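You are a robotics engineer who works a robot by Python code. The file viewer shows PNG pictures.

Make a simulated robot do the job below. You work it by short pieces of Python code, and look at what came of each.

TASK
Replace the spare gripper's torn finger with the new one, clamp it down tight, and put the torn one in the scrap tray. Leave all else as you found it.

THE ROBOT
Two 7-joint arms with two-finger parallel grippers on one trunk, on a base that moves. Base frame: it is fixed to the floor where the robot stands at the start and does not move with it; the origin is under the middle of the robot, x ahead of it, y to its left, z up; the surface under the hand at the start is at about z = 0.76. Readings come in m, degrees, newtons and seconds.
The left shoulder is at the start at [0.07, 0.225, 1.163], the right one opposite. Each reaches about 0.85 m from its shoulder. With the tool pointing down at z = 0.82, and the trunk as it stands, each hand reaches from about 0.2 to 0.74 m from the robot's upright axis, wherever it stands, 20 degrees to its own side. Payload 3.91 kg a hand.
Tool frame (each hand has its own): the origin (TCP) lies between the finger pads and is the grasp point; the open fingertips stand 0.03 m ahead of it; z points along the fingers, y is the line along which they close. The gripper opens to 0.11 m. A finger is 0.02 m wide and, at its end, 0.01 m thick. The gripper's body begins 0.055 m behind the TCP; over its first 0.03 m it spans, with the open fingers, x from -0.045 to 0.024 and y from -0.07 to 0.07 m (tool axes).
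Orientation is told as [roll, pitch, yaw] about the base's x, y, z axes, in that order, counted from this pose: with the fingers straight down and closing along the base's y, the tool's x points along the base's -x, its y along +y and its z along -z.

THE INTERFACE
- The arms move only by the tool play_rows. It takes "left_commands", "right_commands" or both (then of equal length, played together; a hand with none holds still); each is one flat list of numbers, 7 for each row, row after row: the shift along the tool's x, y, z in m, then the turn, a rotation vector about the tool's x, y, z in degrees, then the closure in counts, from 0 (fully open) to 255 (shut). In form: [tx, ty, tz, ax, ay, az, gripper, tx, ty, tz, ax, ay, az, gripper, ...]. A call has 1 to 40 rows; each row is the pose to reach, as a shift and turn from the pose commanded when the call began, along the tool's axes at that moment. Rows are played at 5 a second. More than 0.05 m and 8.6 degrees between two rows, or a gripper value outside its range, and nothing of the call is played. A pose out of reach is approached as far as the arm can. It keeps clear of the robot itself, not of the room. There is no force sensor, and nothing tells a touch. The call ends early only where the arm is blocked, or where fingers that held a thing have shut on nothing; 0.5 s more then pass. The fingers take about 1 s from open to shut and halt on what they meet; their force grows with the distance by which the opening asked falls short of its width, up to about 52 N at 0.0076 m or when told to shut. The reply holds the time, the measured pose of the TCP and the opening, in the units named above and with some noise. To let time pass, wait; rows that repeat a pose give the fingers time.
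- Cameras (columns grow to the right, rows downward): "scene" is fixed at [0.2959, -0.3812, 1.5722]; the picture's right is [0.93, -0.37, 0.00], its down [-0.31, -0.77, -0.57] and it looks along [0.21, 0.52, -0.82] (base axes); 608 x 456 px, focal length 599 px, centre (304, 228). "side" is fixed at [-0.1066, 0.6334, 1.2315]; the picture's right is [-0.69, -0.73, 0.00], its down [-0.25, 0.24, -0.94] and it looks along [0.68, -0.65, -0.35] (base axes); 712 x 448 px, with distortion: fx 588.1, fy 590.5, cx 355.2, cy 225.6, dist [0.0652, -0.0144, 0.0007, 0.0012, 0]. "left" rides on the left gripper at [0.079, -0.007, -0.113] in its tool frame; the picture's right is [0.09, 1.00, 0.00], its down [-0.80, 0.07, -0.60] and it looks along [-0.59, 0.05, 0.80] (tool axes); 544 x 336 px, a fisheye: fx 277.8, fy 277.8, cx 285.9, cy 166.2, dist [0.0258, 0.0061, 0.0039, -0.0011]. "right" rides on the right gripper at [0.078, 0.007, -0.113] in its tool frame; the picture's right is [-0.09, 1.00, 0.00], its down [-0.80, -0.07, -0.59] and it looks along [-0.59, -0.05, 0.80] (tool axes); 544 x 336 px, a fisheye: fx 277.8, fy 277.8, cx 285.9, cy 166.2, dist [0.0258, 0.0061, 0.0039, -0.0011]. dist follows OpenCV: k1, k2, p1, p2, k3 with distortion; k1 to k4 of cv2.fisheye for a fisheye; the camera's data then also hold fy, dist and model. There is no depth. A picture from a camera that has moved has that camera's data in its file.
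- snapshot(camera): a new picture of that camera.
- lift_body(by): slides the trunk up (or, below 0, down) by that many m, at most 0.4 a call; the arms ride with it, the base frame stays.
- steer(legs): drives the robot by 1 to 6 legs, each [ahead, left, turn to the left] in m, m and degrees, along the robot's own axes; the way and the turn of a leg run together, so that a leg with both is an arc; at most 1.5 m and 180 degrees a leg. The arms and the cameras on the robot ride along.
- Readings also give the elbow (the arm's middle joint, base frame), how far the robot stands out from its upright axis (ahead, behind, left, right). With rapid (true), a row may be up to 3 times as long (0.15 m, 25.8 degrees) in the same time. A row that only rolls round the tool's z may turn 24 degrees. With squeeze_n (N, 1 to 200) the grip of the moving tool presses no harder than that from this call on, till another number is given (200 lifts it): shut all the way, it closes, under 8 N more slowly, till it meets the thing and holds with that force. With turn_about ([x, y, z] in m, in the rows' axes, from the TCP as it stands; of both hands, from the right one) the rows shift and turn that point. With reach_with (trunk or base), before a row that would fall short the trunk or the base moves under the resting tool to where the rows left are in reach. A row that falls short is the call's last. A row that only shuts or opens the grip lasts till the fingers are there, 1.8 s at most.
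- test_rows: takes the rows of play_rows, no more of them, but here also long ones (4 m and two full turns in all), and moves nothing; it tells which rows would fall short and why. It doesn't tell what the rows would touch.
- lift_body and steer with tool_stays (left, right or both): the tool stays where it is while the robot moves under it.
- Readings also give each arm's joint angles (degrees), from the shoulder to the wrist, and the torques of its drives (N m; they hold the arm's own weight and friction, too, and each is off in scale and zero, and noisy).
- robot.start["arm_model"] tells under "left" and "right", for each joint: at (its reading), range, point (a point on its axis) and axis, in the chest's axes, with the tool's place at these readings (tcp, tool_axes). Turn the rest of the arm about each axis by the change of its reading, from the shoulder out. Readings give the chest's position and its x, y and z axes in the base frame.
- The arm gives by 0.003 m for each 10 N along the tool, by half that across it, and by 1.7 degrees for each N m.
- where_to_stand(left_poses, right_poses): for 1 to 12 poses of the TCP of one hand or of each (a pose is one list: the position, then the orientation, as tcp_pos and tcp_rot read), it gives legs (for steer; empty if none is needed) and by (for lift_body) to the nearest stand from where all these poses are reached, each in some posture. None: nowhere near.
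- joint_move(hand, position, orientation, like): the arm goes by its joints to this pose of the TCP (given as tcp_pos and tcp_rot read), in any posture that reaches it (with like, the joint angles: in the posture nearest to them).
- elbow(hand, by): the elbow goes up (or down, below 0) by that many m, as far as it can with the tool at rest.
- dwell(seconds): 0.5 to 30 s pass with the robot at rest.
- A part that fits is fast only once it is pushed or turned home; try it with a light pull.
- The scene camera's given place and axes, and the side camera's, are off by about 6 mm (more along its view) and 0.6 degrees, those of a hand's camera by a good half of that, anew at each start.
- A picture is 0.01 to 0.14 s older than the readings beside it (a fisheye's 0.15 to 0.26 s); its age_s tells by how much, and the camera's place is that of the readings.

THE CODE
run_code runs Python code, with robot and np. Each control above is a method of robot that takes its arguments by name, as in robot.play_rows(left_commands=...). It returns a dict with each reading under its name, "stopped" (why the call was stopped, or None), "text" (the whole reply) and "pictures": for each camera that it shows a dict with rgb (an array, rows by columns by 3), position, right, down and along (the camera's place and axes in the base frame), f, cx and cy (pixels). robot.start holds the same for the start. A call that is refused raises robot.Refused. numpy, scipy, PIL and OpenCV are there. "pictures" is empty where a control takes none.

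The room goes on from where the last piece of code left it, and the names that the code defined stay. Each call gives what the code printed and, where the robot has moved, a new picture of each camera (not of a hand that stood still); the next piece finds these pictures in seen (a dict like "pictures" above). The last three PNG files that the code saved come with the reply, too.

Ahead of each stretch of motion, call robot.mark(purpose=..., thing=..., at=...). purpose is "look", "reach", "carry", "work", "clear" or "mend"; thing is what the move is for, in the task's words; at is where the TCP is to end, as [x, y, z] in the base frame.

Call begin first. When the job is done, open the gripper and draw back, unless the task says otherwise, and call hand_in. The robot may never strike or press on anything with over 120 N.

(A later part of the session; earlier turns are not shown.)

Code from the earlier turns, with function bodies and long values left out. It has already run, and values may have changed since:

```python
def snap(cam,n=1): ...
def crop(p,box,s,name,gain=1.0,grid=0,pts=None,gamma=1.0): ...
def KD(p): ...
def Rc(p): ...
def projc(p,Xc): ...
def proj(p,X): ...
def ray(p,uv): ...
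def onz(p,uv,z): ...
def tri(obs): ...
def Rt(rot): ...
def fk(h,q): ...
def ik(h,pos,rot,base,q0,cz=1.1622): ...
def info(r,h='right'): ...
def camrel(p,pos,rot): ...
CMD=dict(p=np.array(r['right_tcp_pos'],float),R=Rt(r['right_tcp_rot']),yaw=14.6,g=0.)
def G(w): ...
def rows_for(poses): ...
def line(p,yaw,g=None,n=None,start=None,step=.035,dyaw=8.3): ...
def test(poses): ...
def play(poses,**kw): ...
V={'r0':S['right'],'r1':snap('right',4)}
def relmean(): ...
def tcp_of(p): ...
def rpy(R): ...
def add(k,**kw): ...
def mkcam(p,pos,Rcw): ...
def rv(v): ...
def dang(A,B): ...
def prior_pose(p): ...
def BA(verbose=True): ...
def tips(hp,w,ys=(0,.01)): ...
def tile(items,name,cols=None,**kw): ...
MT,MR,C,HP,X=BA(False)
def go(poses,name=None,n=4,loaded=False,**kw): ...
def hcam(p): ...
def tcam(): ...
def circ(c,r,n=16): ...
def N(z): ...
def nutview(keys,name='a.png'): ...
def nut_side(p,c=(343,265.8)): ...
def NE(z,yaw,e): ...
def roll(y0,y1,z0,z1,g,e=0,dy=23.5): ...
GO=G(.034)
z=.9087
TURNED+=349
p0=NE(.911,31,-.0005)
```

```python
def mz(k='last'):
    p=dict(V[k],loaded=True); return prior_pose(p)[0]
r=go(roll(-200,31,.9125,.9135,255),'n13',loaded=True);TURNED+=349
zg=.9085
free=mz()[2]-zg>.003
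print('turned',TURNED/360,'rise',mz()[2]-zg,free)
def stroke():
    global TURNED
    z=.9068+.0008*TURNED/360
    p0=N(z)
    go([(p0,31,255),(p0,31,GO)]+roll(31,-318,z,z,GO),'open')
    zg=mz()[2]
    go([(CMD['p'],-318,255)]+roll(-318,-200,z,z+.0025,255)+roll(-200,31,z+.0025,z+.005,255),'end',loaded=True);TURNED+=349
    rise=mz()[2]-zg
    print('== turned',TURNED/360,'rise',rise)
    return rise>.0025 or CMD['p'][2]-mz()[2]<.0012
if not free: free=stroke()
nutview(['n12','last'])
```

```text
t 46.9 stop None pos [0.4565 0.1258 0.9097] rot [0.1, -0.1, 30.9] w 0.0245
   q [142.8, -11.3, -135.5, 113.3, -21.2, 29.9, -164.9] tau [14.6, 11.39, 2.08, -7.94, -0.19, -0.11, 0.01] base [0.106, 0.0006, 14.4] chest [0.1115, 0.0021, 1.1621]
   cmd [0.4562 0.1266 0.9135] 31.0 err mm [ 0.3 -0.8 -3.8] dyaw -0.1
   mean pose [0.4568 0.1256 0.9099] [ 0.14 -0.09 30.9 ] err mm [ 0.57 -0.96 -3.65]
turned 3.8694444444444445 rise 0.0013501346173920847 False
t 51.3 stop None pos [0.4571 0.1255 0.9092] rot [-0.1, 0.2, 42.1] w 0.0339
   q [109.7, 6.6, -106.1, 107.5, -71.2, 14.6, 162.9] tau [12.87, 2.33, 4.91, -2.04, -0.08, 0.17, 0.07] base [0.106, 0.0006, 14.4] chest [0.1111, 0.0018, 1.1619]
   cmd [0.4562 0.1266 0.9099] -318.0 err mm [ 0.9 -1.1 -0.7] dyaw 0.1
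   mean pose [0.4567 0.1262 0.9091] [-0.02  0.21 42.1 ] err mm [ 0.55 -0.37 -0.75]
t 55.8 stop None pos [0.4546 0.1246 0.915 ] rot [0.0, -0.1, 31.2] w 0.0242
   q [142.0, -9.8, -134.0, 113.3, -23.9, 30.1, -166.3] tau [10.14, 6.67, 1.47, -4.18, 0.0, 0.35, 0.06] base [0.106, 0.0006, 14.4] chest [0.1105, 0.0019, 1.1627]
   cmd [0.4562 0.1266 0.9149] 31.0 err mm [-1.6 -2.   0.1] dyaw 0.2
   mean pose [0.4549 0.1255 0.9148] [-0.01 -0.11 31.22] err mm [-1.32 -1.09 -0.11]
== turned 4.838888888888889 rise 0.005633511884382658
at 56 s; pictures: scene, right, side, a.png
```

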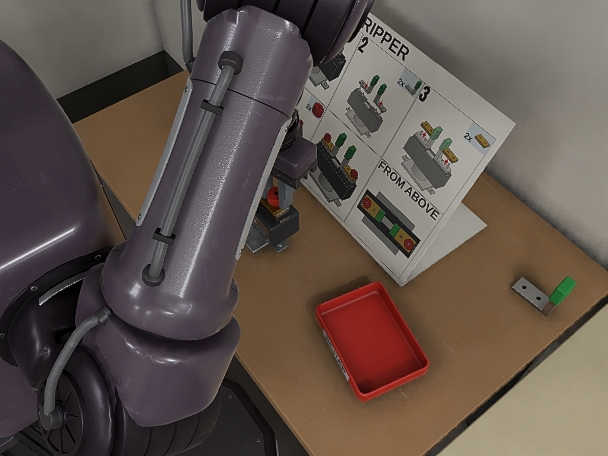

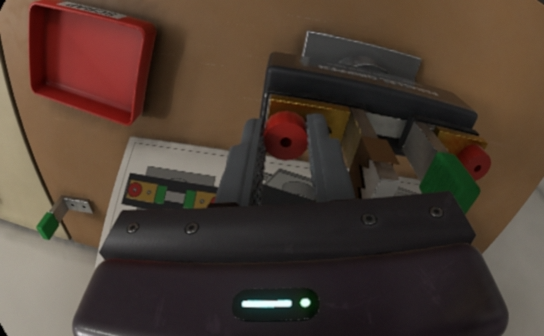

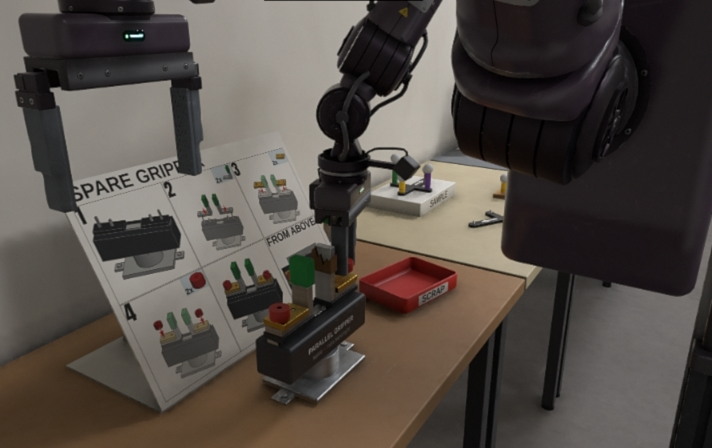

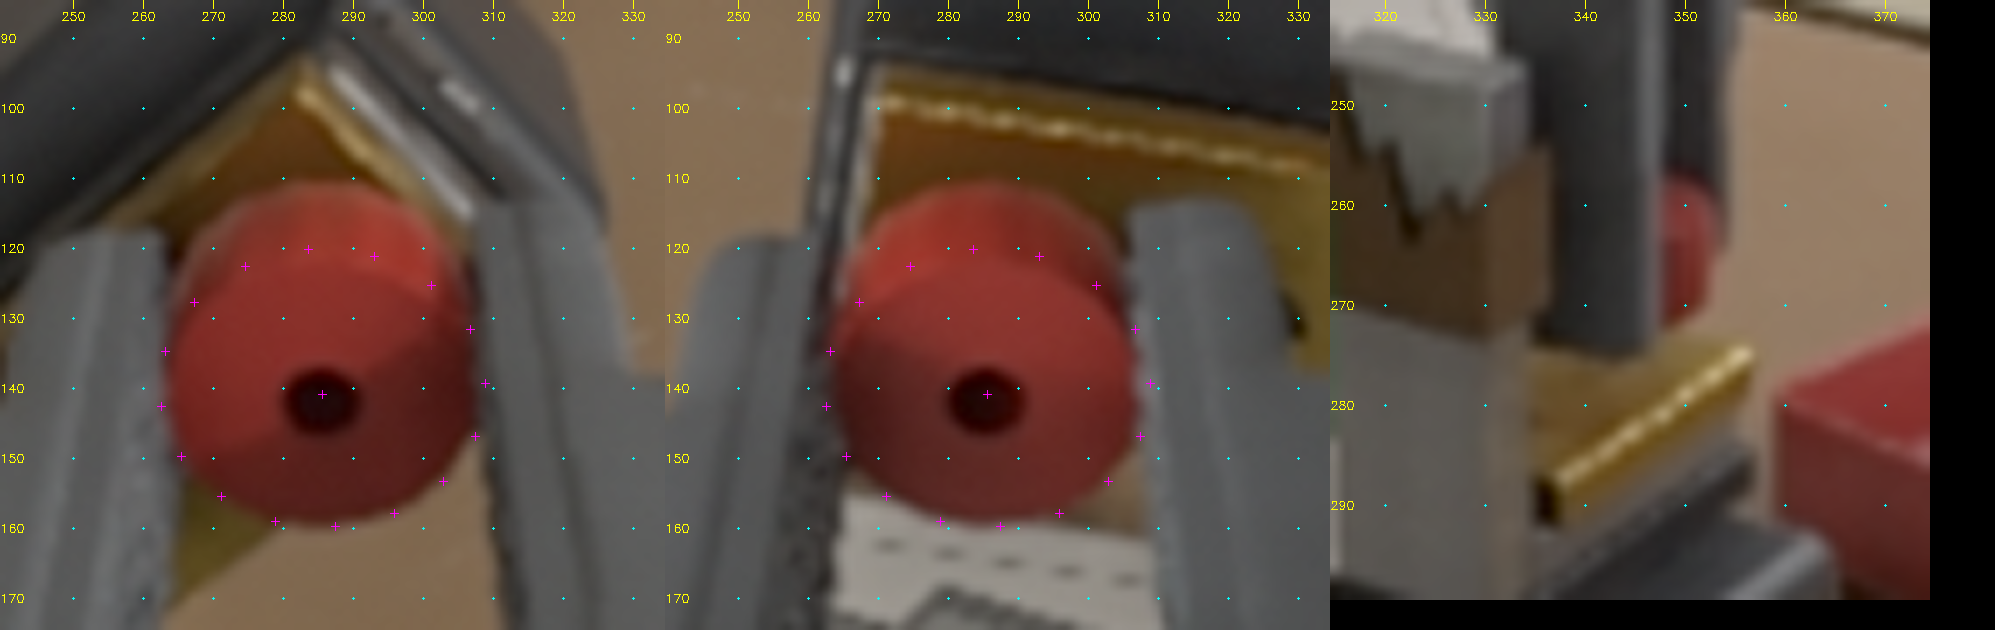

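```python
from scipy.interpolate import PchipInterpolator
YA=15.3
U=np.array([-np.sin(np.radians(YA)),np.cos(np.radians(YA)),0]);W=np.array([np.cos(np.radians(YA)),np.sin(np.radians(YA)),0])
def UV(u,v,z): return N(z)+u*U+v*W
def toUV(p): p=np.atleast_2d(p); d=p-N(0); return np.c_[d@U,d@W,p[:,2]]
def path(wps,step=.035,dyaw=8.2,start=None):
    p0=start or (CMD['p'],CMD['yaw'],CMD['g'])
    A=np.array([np.r_[p0[0],p0[1],p0[2]]]+[np.r_[w[0],w[1],w[2]] for w in wps])
    st_=np.array([w[3] if len(w)>3 else step for w in wps])
    d=np.maximum(np.linalg.norm(np.diff(A[:,:3],axis=0),axis=1)/st_,np.abs(np.diff(A[:,3]))/dyaw)
    s=np.r_[0,np.cumsum(np.maximum(d,.05))];f=PchipInterpolator(s,A)
    ss=np.linspace(0,s[-1],2000);B=f(ss)
    lim=st_[np.clip(np.searchsorted(s,ss[1:])-1,0,len(wps)-1)]
    c=np.r_[0,np.cumsum(np.maximum(np.linalg.norm(np.diff(B[:,:3],axis=0),axis=1)/lim,np.abs(np.diff(B[:,3]))/dyaw)+1e-9)]
    n=int(np.ceil(c[-1]));Q=f(np.interp(np.arange(1,n+1)/n*c[-1],c,ss))
    return [(q[:3],float(q[3]),float(np.clip(q[4],0,255))) for q in Q]
def boxpts(lo,hi,n=4):
    return np.array([[x,y,z] for x in np.linspace(lo[0],hi[0],n) for y in np.linspace(lo[1],hi[1],n) for z in np.linspace(lo[2],hi[2],n)])
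def handpts(w):
    return {'body':np.r_[boxpts([-.045,-.066,-.11],[.024,.066,-.055],8)],'cam':boxpts([.058,-.014,-.135],[.104,.028,-.095]),
      'fing':np.concatenate([boxpts([-.01,w/2,-.055],[.01,w/2+.015,.003])*[1,s,1] for s in(1,-1)]+[boxpts([-.01,w/2,0],[.01,w/2+.01,.03])*[1,s,1] for s in(1,-1)])}
def bdist(q,lo,hi): return np.linalg.norm(np.maximum(0,np.maximum(np.array(lo)-q,q-np.array(hi))),axis=1).min()
B0=np.array([.6014,-.0166,.76]);B1=np.array([.7513,.0231,1.018]);Bs=(B1-B0)/np.linalg.norm(B1-B0);Bn=np.cross(U,Bs)
def clear(poses,w,extra=None,skip=()):
    H=handpts(w);best={}
    if extra is not None: H['load']=extra
    for i,(p,y,g) in enumerate(poses):
        for hn,hp in H.items():
            Q=p+hp@Rt([0,0,y]).T;q=toUV(Q)
            D=dict(spare=bdist(q,[-.02,-.027,.76],[.165,.027,.856]),stack=bdist(q,[-.014,-.016,.85],[.04,.016,.875]),stud=bdist(q,[-.003,-.003,.85],[.003,.003,.886]),
              upR=bdist(q,[.039,-.015,.86],[.054,.015,.937]),upL=bdist(q,[.089,-.015,.86],[.105,.015,.937]),tray=bdist(Q,[.457,-.168,.76],[.573,-.01,.79]),
              board=bdist(np.c_[(Q-B0)@U,(Q-B0)@Bs,(Q-B0)@Bn],[0,0,-.003],[.43,.302,.003]))
            for k,v in D.items():
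                if k not in skip and v<best.get(k,(9,))[0]: best[k]=(round(float(v),4),hn,i)
    print(len(poses),'rows',best)
NSPOT=np.array([.52,.037,0])
pa=path([(N(.932),28,255,.012),(UV(-.05,.012,.935),-20,255),(NSPOT+[0,0,.87],-80,255),(NSPOT+[0,0,.797],-120,255)])
clear(pa,.026);test(pa)
robot.mark(purpose='carry',thing='nut',at=list(NSPOT+[0,0,.791]))
r=go(pa,'s0')
```

```text
20 rows {'spare': (0.0194, 'body', 19), 'stack': (0.0216, 'fing', 0), 'stud': (0.0142, 'fing', 0), 'upR': (0.0094, 'fing', 0), 'upL': (0.0476, 'body', 0), 'tray': (0.0247, 'fing', 19), 'board': (0.039, 'fing', 19)}
every row is in reach
t 60.3 stop None pos [0.5189 0.0351 0.7977] rot [0.0, 0.1, -120.2] w 0.0242
   q [106.0, 16.7, -128.6, 108.3, -53.3, 4.4, -47.5] tau [14.21, 0.48, 4.28, -0.7, 0.05, 0.02, 0.06] base [0.106, 0.0006, 14.4] chest [0.1114, 0.0016, 1.1626]
   cmd [0.52  0.037 0.797] -120.0 err mm [-1.1 -1.9  0.7] dyaw -0.2
   mean pose [0.5195 0.0355 0.7976] [   0.03    0.09 -120.21] err mm [-0.52 -1.5   0.65]
at 60 s; pictures: scene, right, side
```

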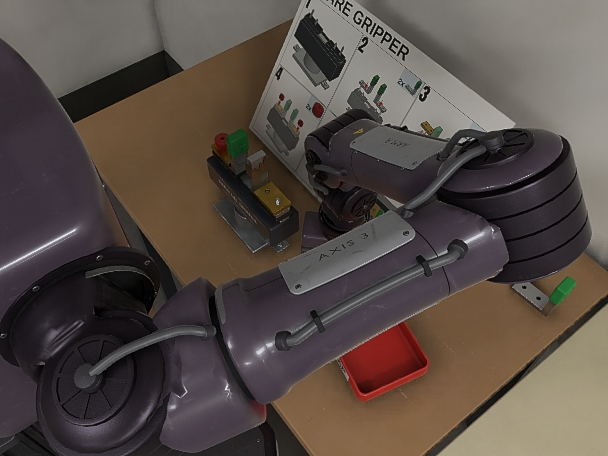

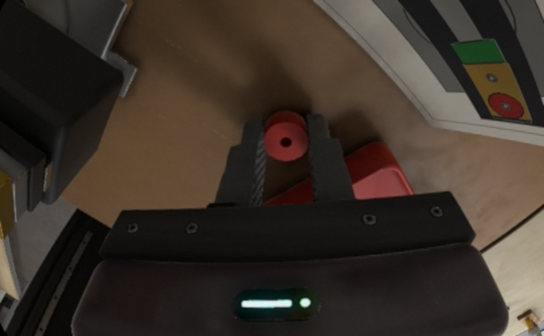

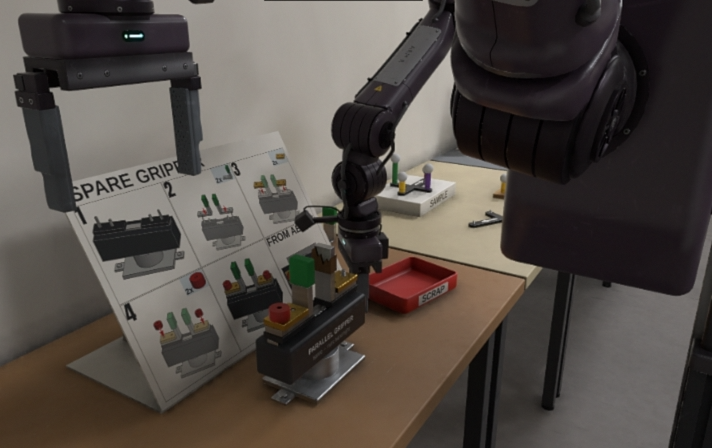

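```python
r=go([(NSPOT+[0,0,z],-120,255) for z in(.794,.791,.7885)],'s1',loaded=True)
sd4=snap('side',6);sc4=snap('scene',6)
pl=[UV(u,v,z) for u in(-.0125,.0385) for v in(-.016,.016) for z in(.874,.868)]+[UV(0,0,.874),UV(0,0,.884),UV(.026,0,.874)]
tile([(sd4,(320,255,370,310),14,proj(C['side'],pl)),(sc4,(245,170,300,228),14,proj(C['scene'],pl))],'a.png',gamma=.6,grid=5)
```

```text
t 61.1 stop None pos [0.5184 0.034  0.7903] rot [0.3, 0.0, -120.1] w 0.0242
   q [105.0, 16.3, -129.0, 107.3, -52.9, 4.0, -48.0] tau [12.68, -0.33, 3.71, -0.97, 0.1, -0.01, 0.06] base [0.106, 0.0006, 14.4] chest [0.1108, 0.0008, 1.163]
   cmd [0.52   0.037  0.7885] -120 err mm [-1.6 -3.   1.8] dyaw -0.1
   mean pose [0.5194 0.0354 0.79  ] [   0.19    0.06 -120.1 ] err mm [-0.56 -1.63  1.47]
at 61 s; pictures: scene, right, side, a.png
```

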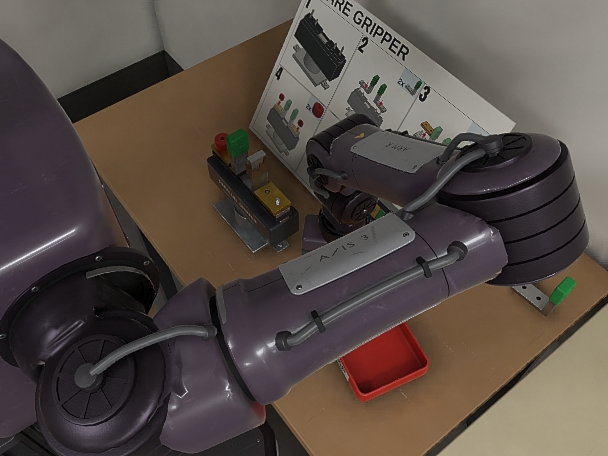

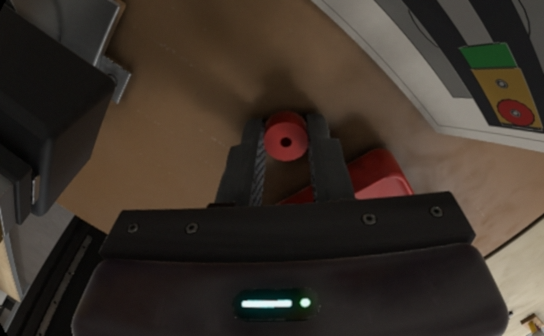

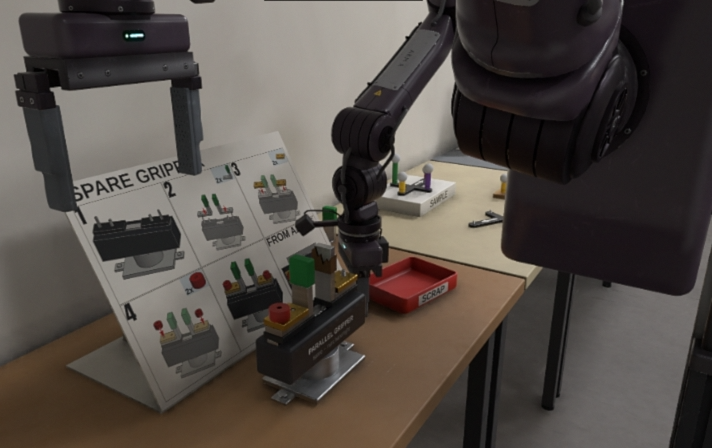

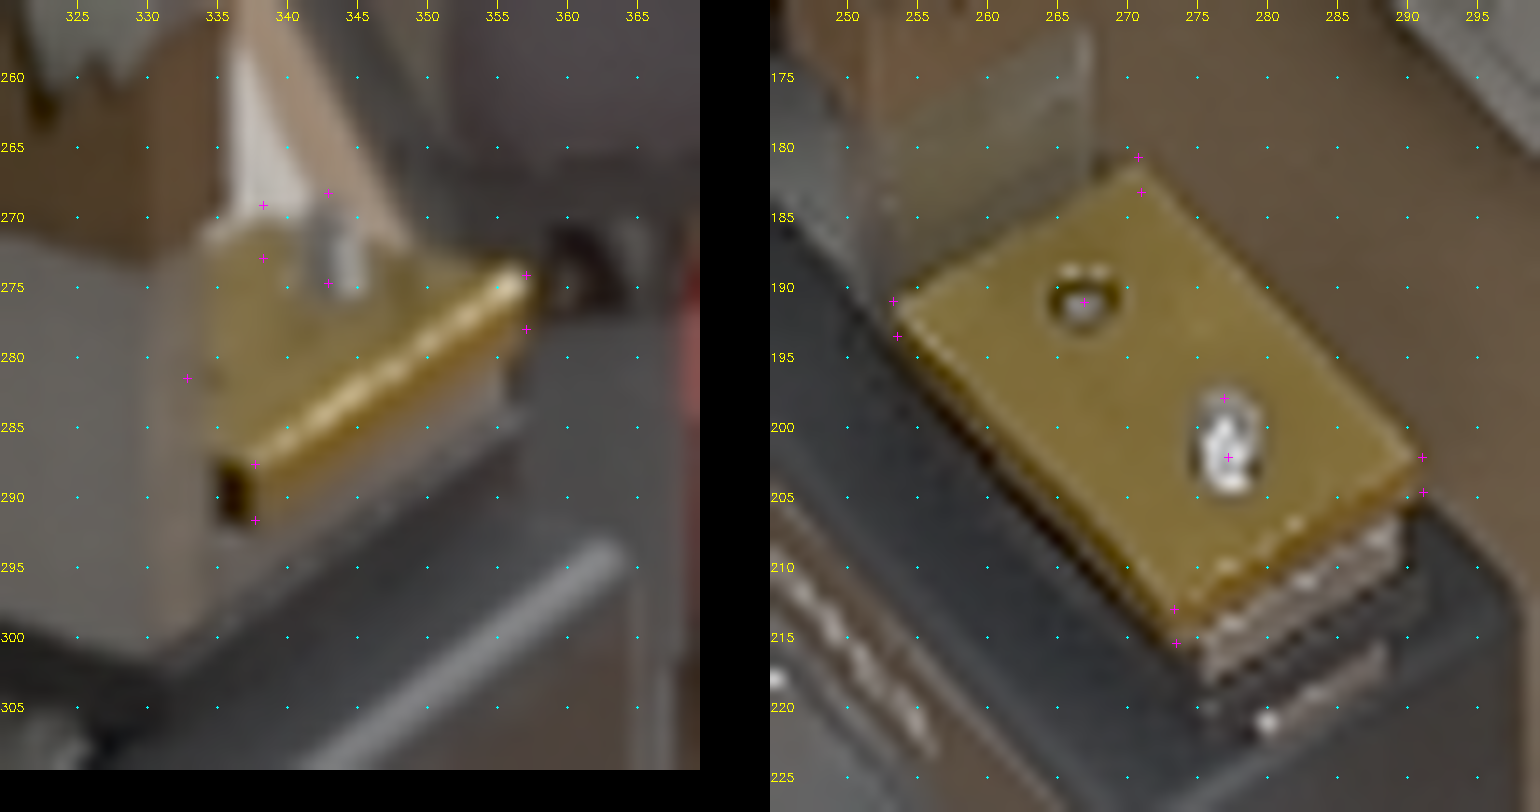

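```python
YP=YA-270
robot.mark(purpose='clear',thing='nut',at=list(NSPOT+[0,0,.79]))
r=go([(NSPOT+[0,0,.7885],-120,G(.044))],'s2',loaded=True)
pa=path([(NSPOT+[0,0,.83],-128,G(.044),.025),(NSPOT+[-.01,.015,.90],-170,G(.044)),(UV(-.01,.003,.925),-235,G(.044)),(UV(.013,0,.915),YP,G(.044))])
clear(pa,.044)
robot.mark(purpose='reach',thing='clamp plate',at=list(UV(.013,0,.898)))
r=go(pa,'p0')
tile([(V['s1'],(240,85,335,175),6),(V['s2'],(240,85,335,175),6),(V['p0'],(235,55,340,165),8,proj(hcam(V['p0']),pl))],'a.png',gamma=.7,grid=10)
```

```text
t 62.1 stop None pos [0.5217 0.0349 0.7905] rot [0.2, -0.1, -120.2] w 0.0437
   q [105.0, 16.3, -129.1, 107.1, -52.9, 4.0, -48.1] tau [12.46, -0.83, 4.13, 0.45, 0.47, 0.49, 0.11] base [0.1061, 0.0006, 14.4] chest [0.1113, 0.0006, 1.1628]
   cmd [0.52   0.037  0.7885] -120 err mm [ 1.7 -2.1  2. ] dyaw -0.2
   mean pose [0.5222 0.035  0.7899] [   0.2    -0.08 -120.16] err mm [ 2.19 -2.03  1.38]
18 rows {'spare': (0.0209, 'body', 0), 'stack': (0.0117, 'fing', 17), 'stud': (0.0181, 'fing', 16), 'upR': (0.0175, 'fing', 17), 'upL': (0.0453, 'body', 17), 'tray': (0.0209, 'fing', 0), 'board': (0.0392, 'fing', 0)}
t 66.3 stop None pos [0.4527 0.138  0.9182] rot [0.1, -0.2, 105.1] w 0.0443
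   q [111.7, 4.3, -106.5, 106.2, -69.6, 16.5, 101.0] tau [12.71, 3.35, 4.96, -2.08, 0.02, 0.05, 0.03] base [0.106, 0.0006, 14.4] chest [0.1108, 0.0013, 1.1627]
   cmd [0.4528 0.1391 0.915 ] -254.7 err mm [-0.1 -1.1  3.2] dyaw -0.2
   mean pose [0.4531 0.1383 0.9169] [  0.06  -0.15 105.19] err mm [ 0.3  -0.77  1.92]
at 66 s; pictures: scene, right, side
```

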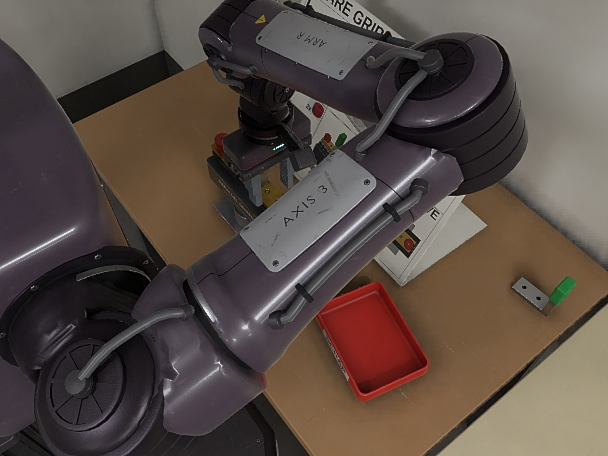

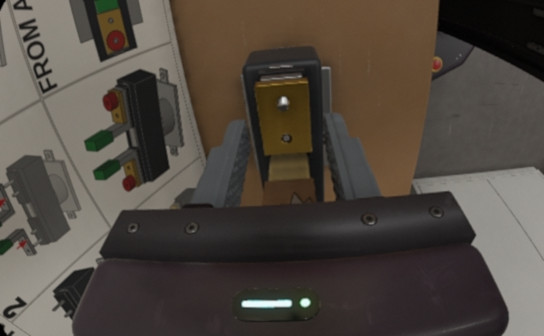

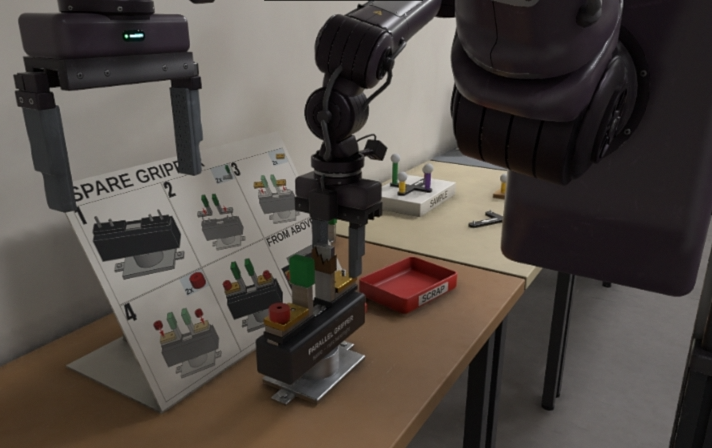

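```python
tile([(V['s1'],(240,85,335,175),6),(V['s2'],(240,85,335,175),6)],'b.png',gamma=.7,grid=10)
sd5=snap('side',6)
tile([(V['p0'],(235,55,340,165),8,proj(hcam(dict(V['p0'],loaded=True)),pl)),(sd5,(320,250,375,305),14,proj(C['side'],tips(prior_pose(dict(V['p0'],loaded=True)),.046)))],'c.png',gamma=.7,grid=10)
```

```text
at 66 s; pictures: b.png, c.png
```

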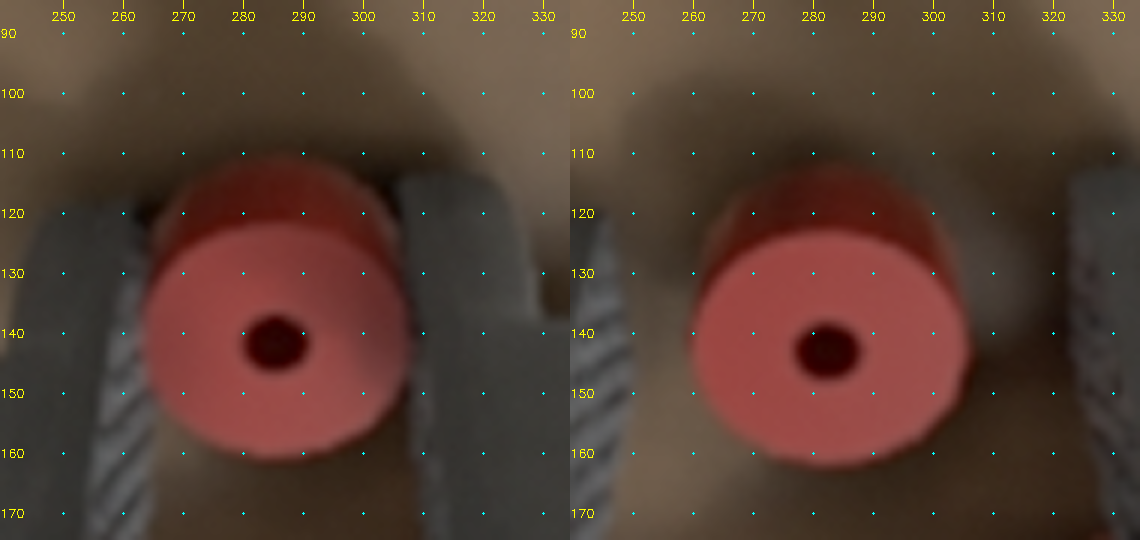

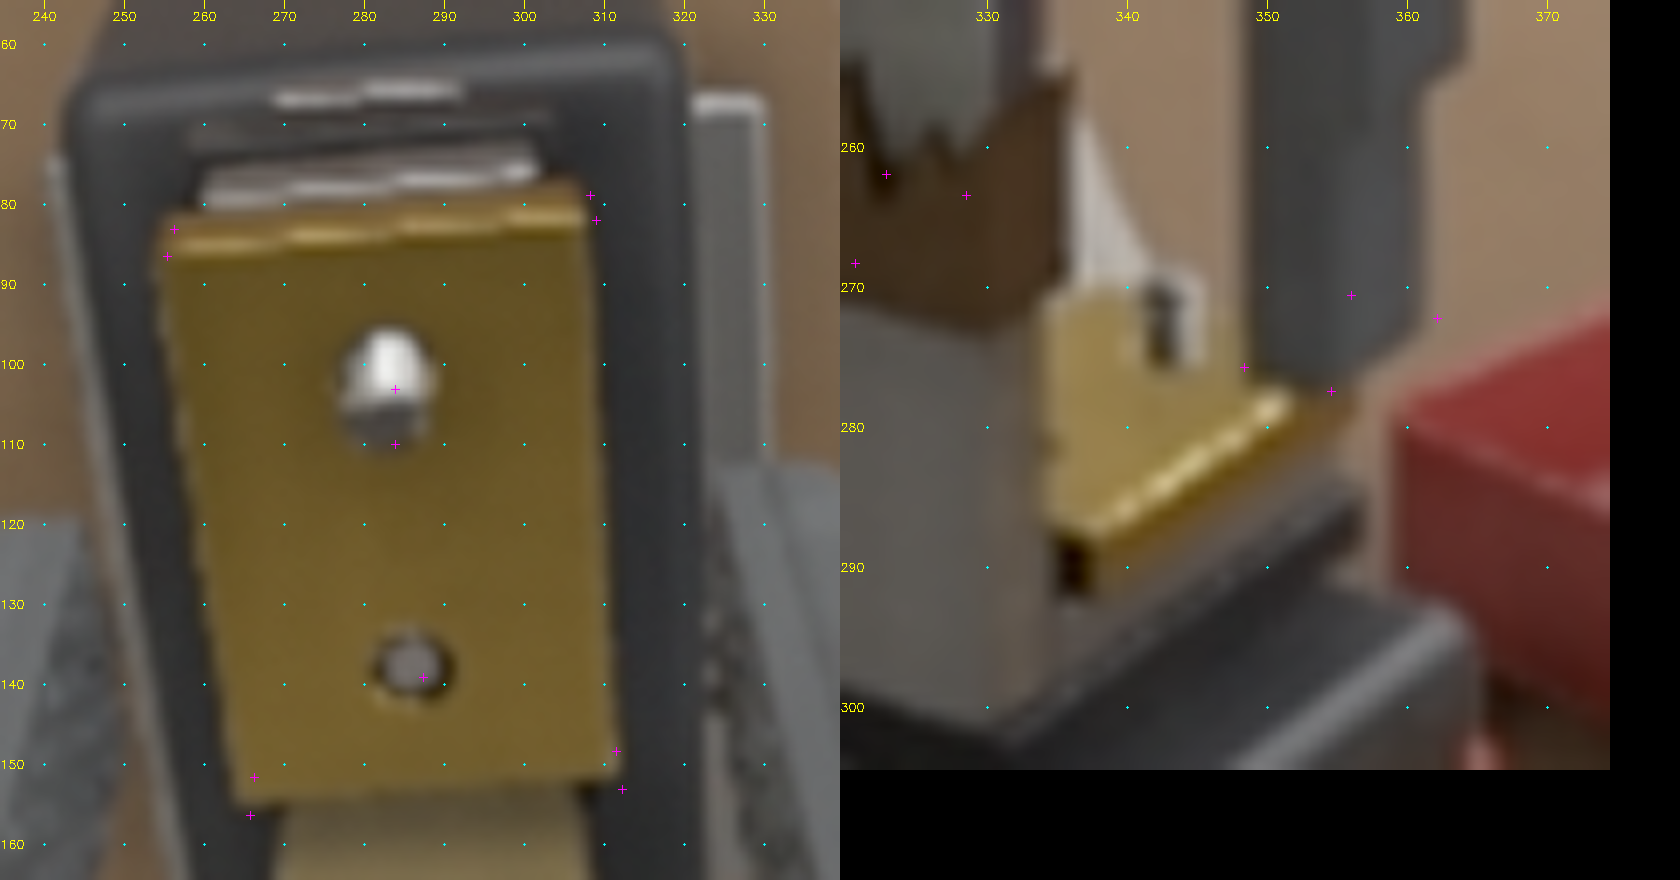

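```python
r=go(line(UV(.0133,0,.8968),YP,n=3),'p1')
def plview(k,name='a.png',w=None):
    p=dict(V[k],loaded=True);s=snap('side',6)
    tile([(p,(230,65,345,185),7,proj(hcam(p),pl)),(s,(320,250,375,305),14,proj(C['side'],tips(prior_pose(p),p['w']+.002)))],name,gamma=.7,grid=10)
plview('p1')
```

```text
t 67.3 stop None pos [0.4503 0.1385 0.8953] rot [0.1, -0.2, 105.2] w 0.0443
   q [109.5, 3.8, -108.2, 106.1, -68.4, 13.9, 101.1] tau [13.52, 3.04, 4.91, -1.55, -0.05, 0.14, 0.07] base [0.106, 0.0006, 14.4] chest [0.1106, 0.0012, 1.162]
   cmd [0.4527 0.1394 0.8968] -254.7 err mm [-2.4 -0.9 -1.5] dyaw -0.1
   mean pose [0.4507 0.1379 0.8954] [  0.08  -0.17 105.29] err mm [-1.99 -1.55 -1.41]
at 67 s; pictures: scene, right, side, a.png
```

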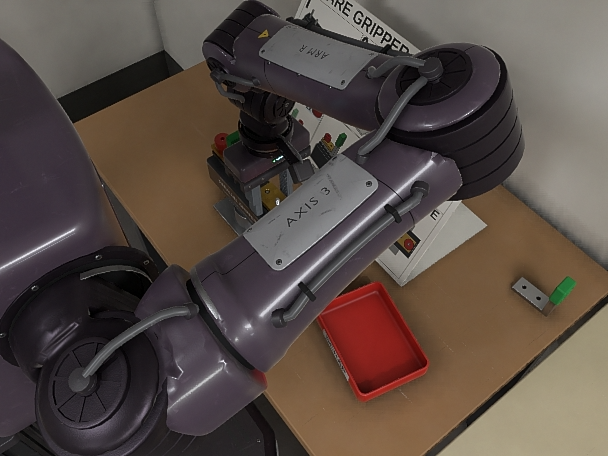

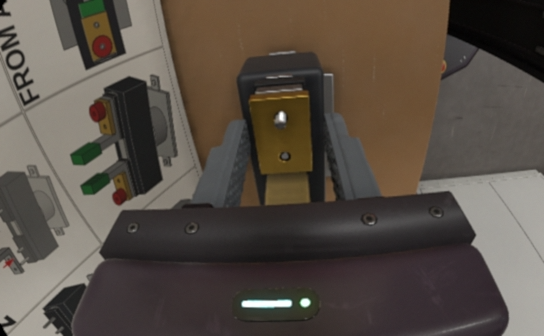

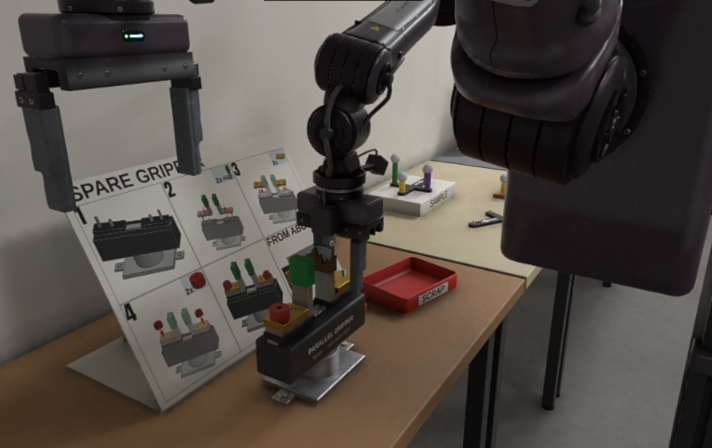

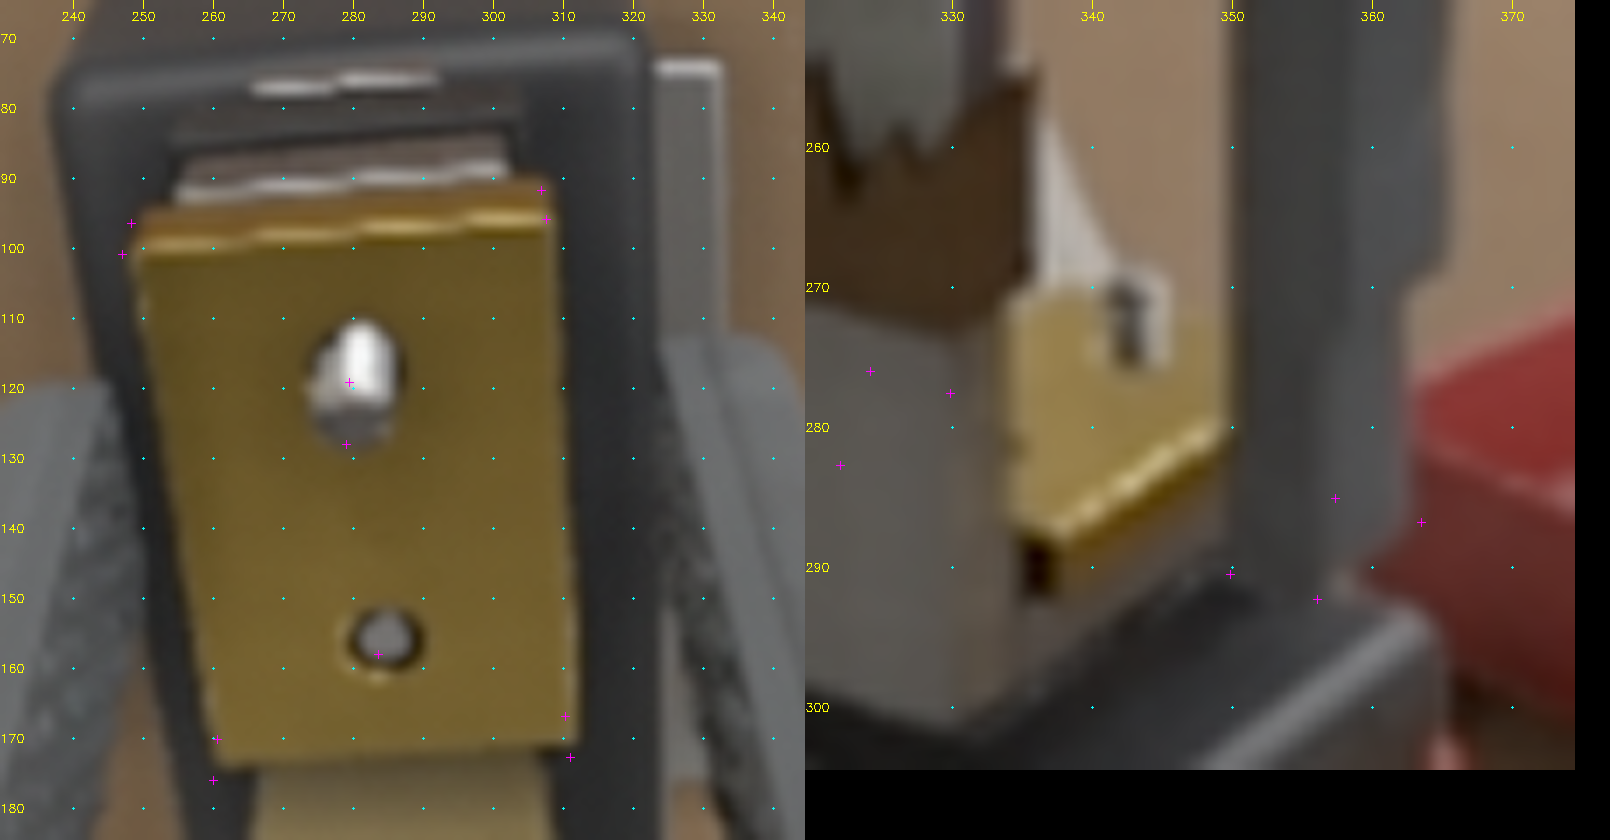

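```python
CMD['p']=CMD['p']+[-.0002,-.0007,.0002]
r=go([(UV(.013,0,.8978),YP,G(.044)),(UV(.013,0,.8978),YP,255)],'p2',loaded=True)
plview('p2','b.png')
```

```text
t 68.5 stop None pos [0.4511 0.1381 0.8975] rot [0.2, -0.1, 105.2] w 0.0312
   q [109.6, 3.8, -108.2, 105.8, -68.6, 14.2, 100.7] tau [13.07, 2.88, 4.99, -1.31, -0.16, 0.33, 0.04] base [0.106, 0.0006, 14.4] chest [0.1108, 0.0013, 1.162]
   cmd [0.4528 0.1391 0.8978] -254.7 err mm [-1.7 -1.  -0.3] dyaw -0.1
   mean pose [0.4519 0.1382 0.8975] [  0.13  -0.01 105.31] err mm [-0.83 -0.93 -0.26]
at 69 s; pictures: scene, right, side, b.png
```

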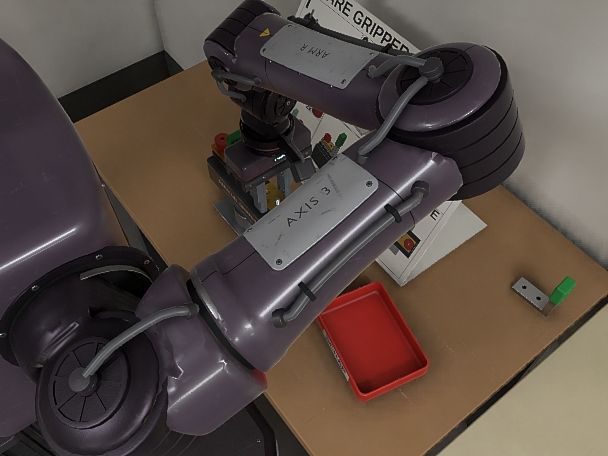

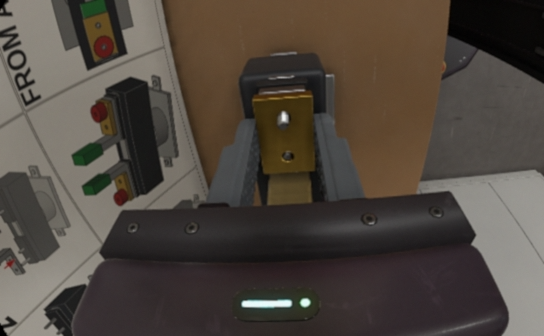

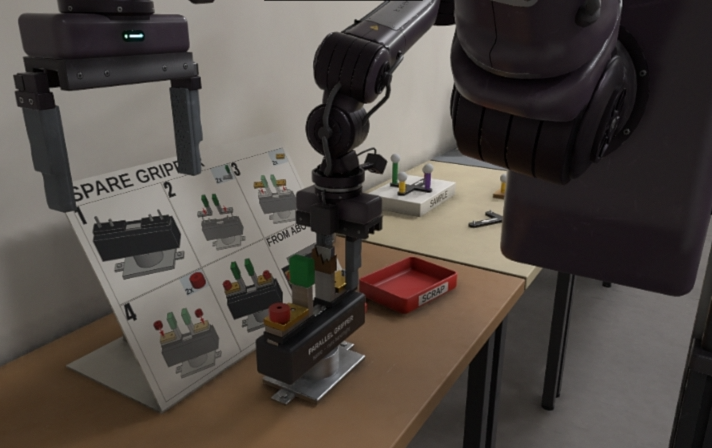

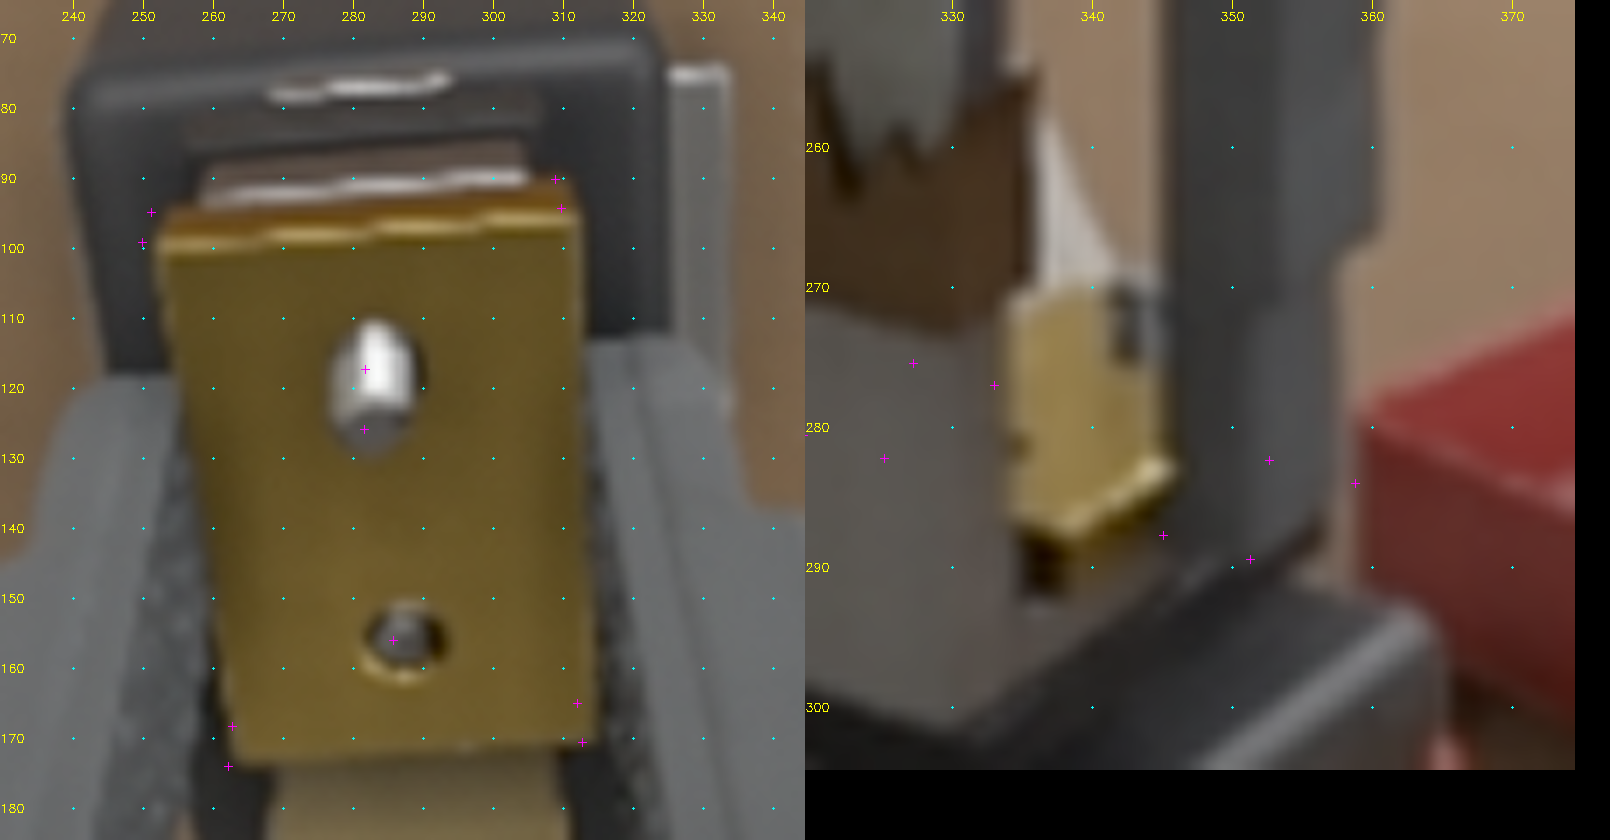

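```python
PSPOT=np.array([.405,.018,0])
robot.mark(purpose='carry',thing='clamp plate',at=list(PSPOT+[0,0,.789]))
r=go([(UV(.0125,-.0004,z),YP,255) for z in(.901,.905,.911,.918)],'p3',loaded=True)
plview('p3','a.png')
pa=path([(UV(-.02,-.01,.926),YP,255,.02),(PSPOT+[0.005,.012,.90],YP,255),(PSPOT+[0,0,.84],YP,255),(PSPOT+[0,0,.797],YP,255,.025),(PSPOT+[0,0,.7875],YP,255,.004)])
clear(pa,.032,extra=boxpts([-.026,-.016,.023],[.026,.016,.03]));test(pa)
```

```text
t 69.8 stop None pos [0.4531 0.1375 0.9187] rot [0.2, 0.2, 105.4] w 0.0312
   q [111.5, 4.5, -106.0, 106.2, -70.4, 16.6, 100.6] tau [13.36, 3.22, 5.22, -2.48, -0.16, 0.23, 0.02] base [0.106, 0.0006, 14.4] chest [0.1105, 0.0012, 1.162]
   cmd [0.4525 0.1385 0.918 ] -254.7 err mm [ 0.6 -1.   0.7] dyaw 0.1
   mean pose [0.4527 0.1376 0.9181] [  0.22   0.14 105.41] err mm [ 0.24 -0.89  0.13]
11 rows {'spare': (0.0262, 'body', 8), 'stack': (0.0175, 'load', 2), 'stud': (0.0088, 'load', 0), 'upR': (0.0171, 'load', 0), 'upL': (0.0643, 'body', 0), 'tray': (0.0306, 'load', 10), 'board': (0.1362, 'fing', 0)}
every row is in reach
at 70 s; pictures: scene, right, side, a.png
```

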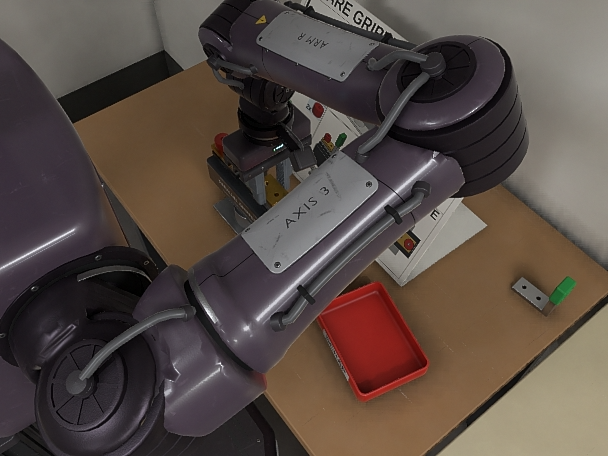

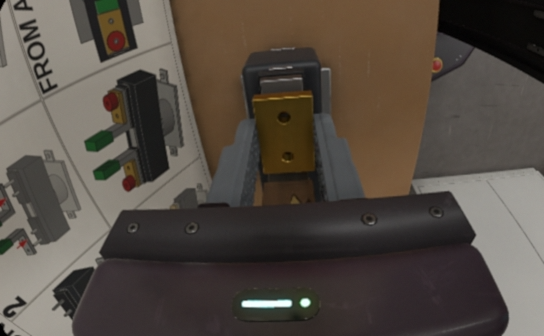

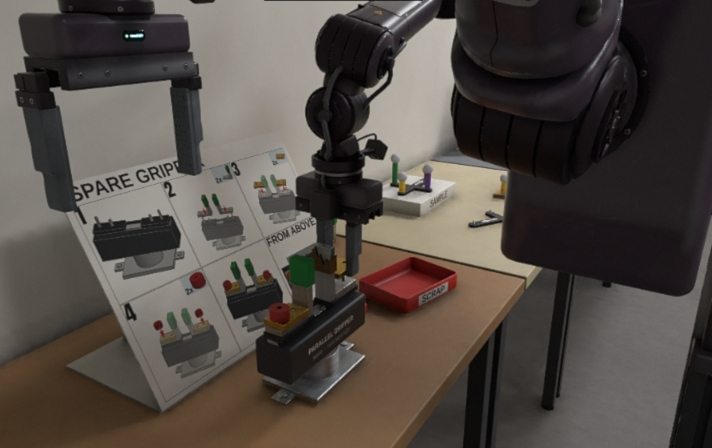

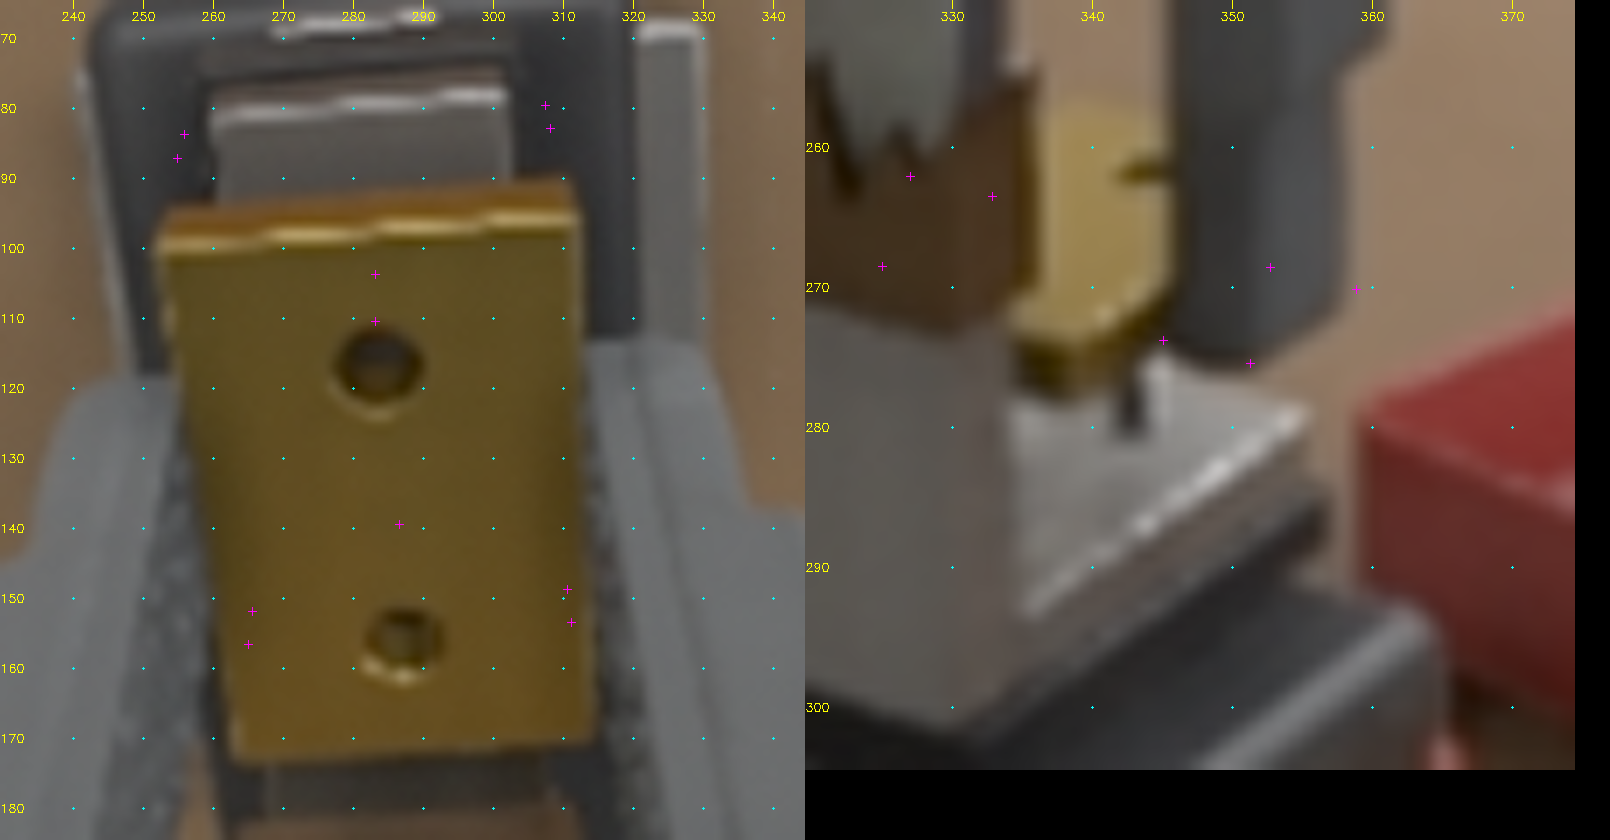

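```python
pa=path([(UV(-.02,-.01,.926),YP,255,.02),(PSPOT+[0.005,.012,.90],YP,255),(PSPOT+[0,0,.84],YP,255),(PSPOT+[0,0,.800],YP,255,.02)])+[(PSPOT+[0,0,z],YP,255) for z in(.794,.790,.787)]
r=go(pa,'p4',loaded=True)
s=snap('side',6);hp=prior_pose(V['p4']);q=proj(C['side'],hp[0]-[0,0,.03])[0].astype(int)
tile([(V['p4'],(230,65,345,185),7),(s,(q[0]-30,q[1]-35,q[0]+30,q[1]+20),14,proj(C['side'],tips(hp,.033)))],'b.png',gamma=.7,grid=10)
```

```text
t 72.4 stop None pos [0.4047 0.0176 0.7888] rot [0.1, 0.1, 105.4] w 0.0312
   q [97.7, 17.3, -121.3, 124.4, -61.6, -9.7, 101.7] tau [10.61, 0.47, 3.29, 0.46, 0.1, 0.15, 0.04] base [0.106, 0.0006, 14.4] chest [0.1101, 0.0013, 1.1642]
   cmd [0.405 0.018 0.787] -254.7 err mm [-0.3 -0.4  1.8] dyaw 0.1
   mean pose [0.4059 0.0174 0.7892] [  0.11   0.09 105.36] err mm [ 0.87 -0.61  2.19]
at 72 s; pictures: scene, right, side, b.png
```

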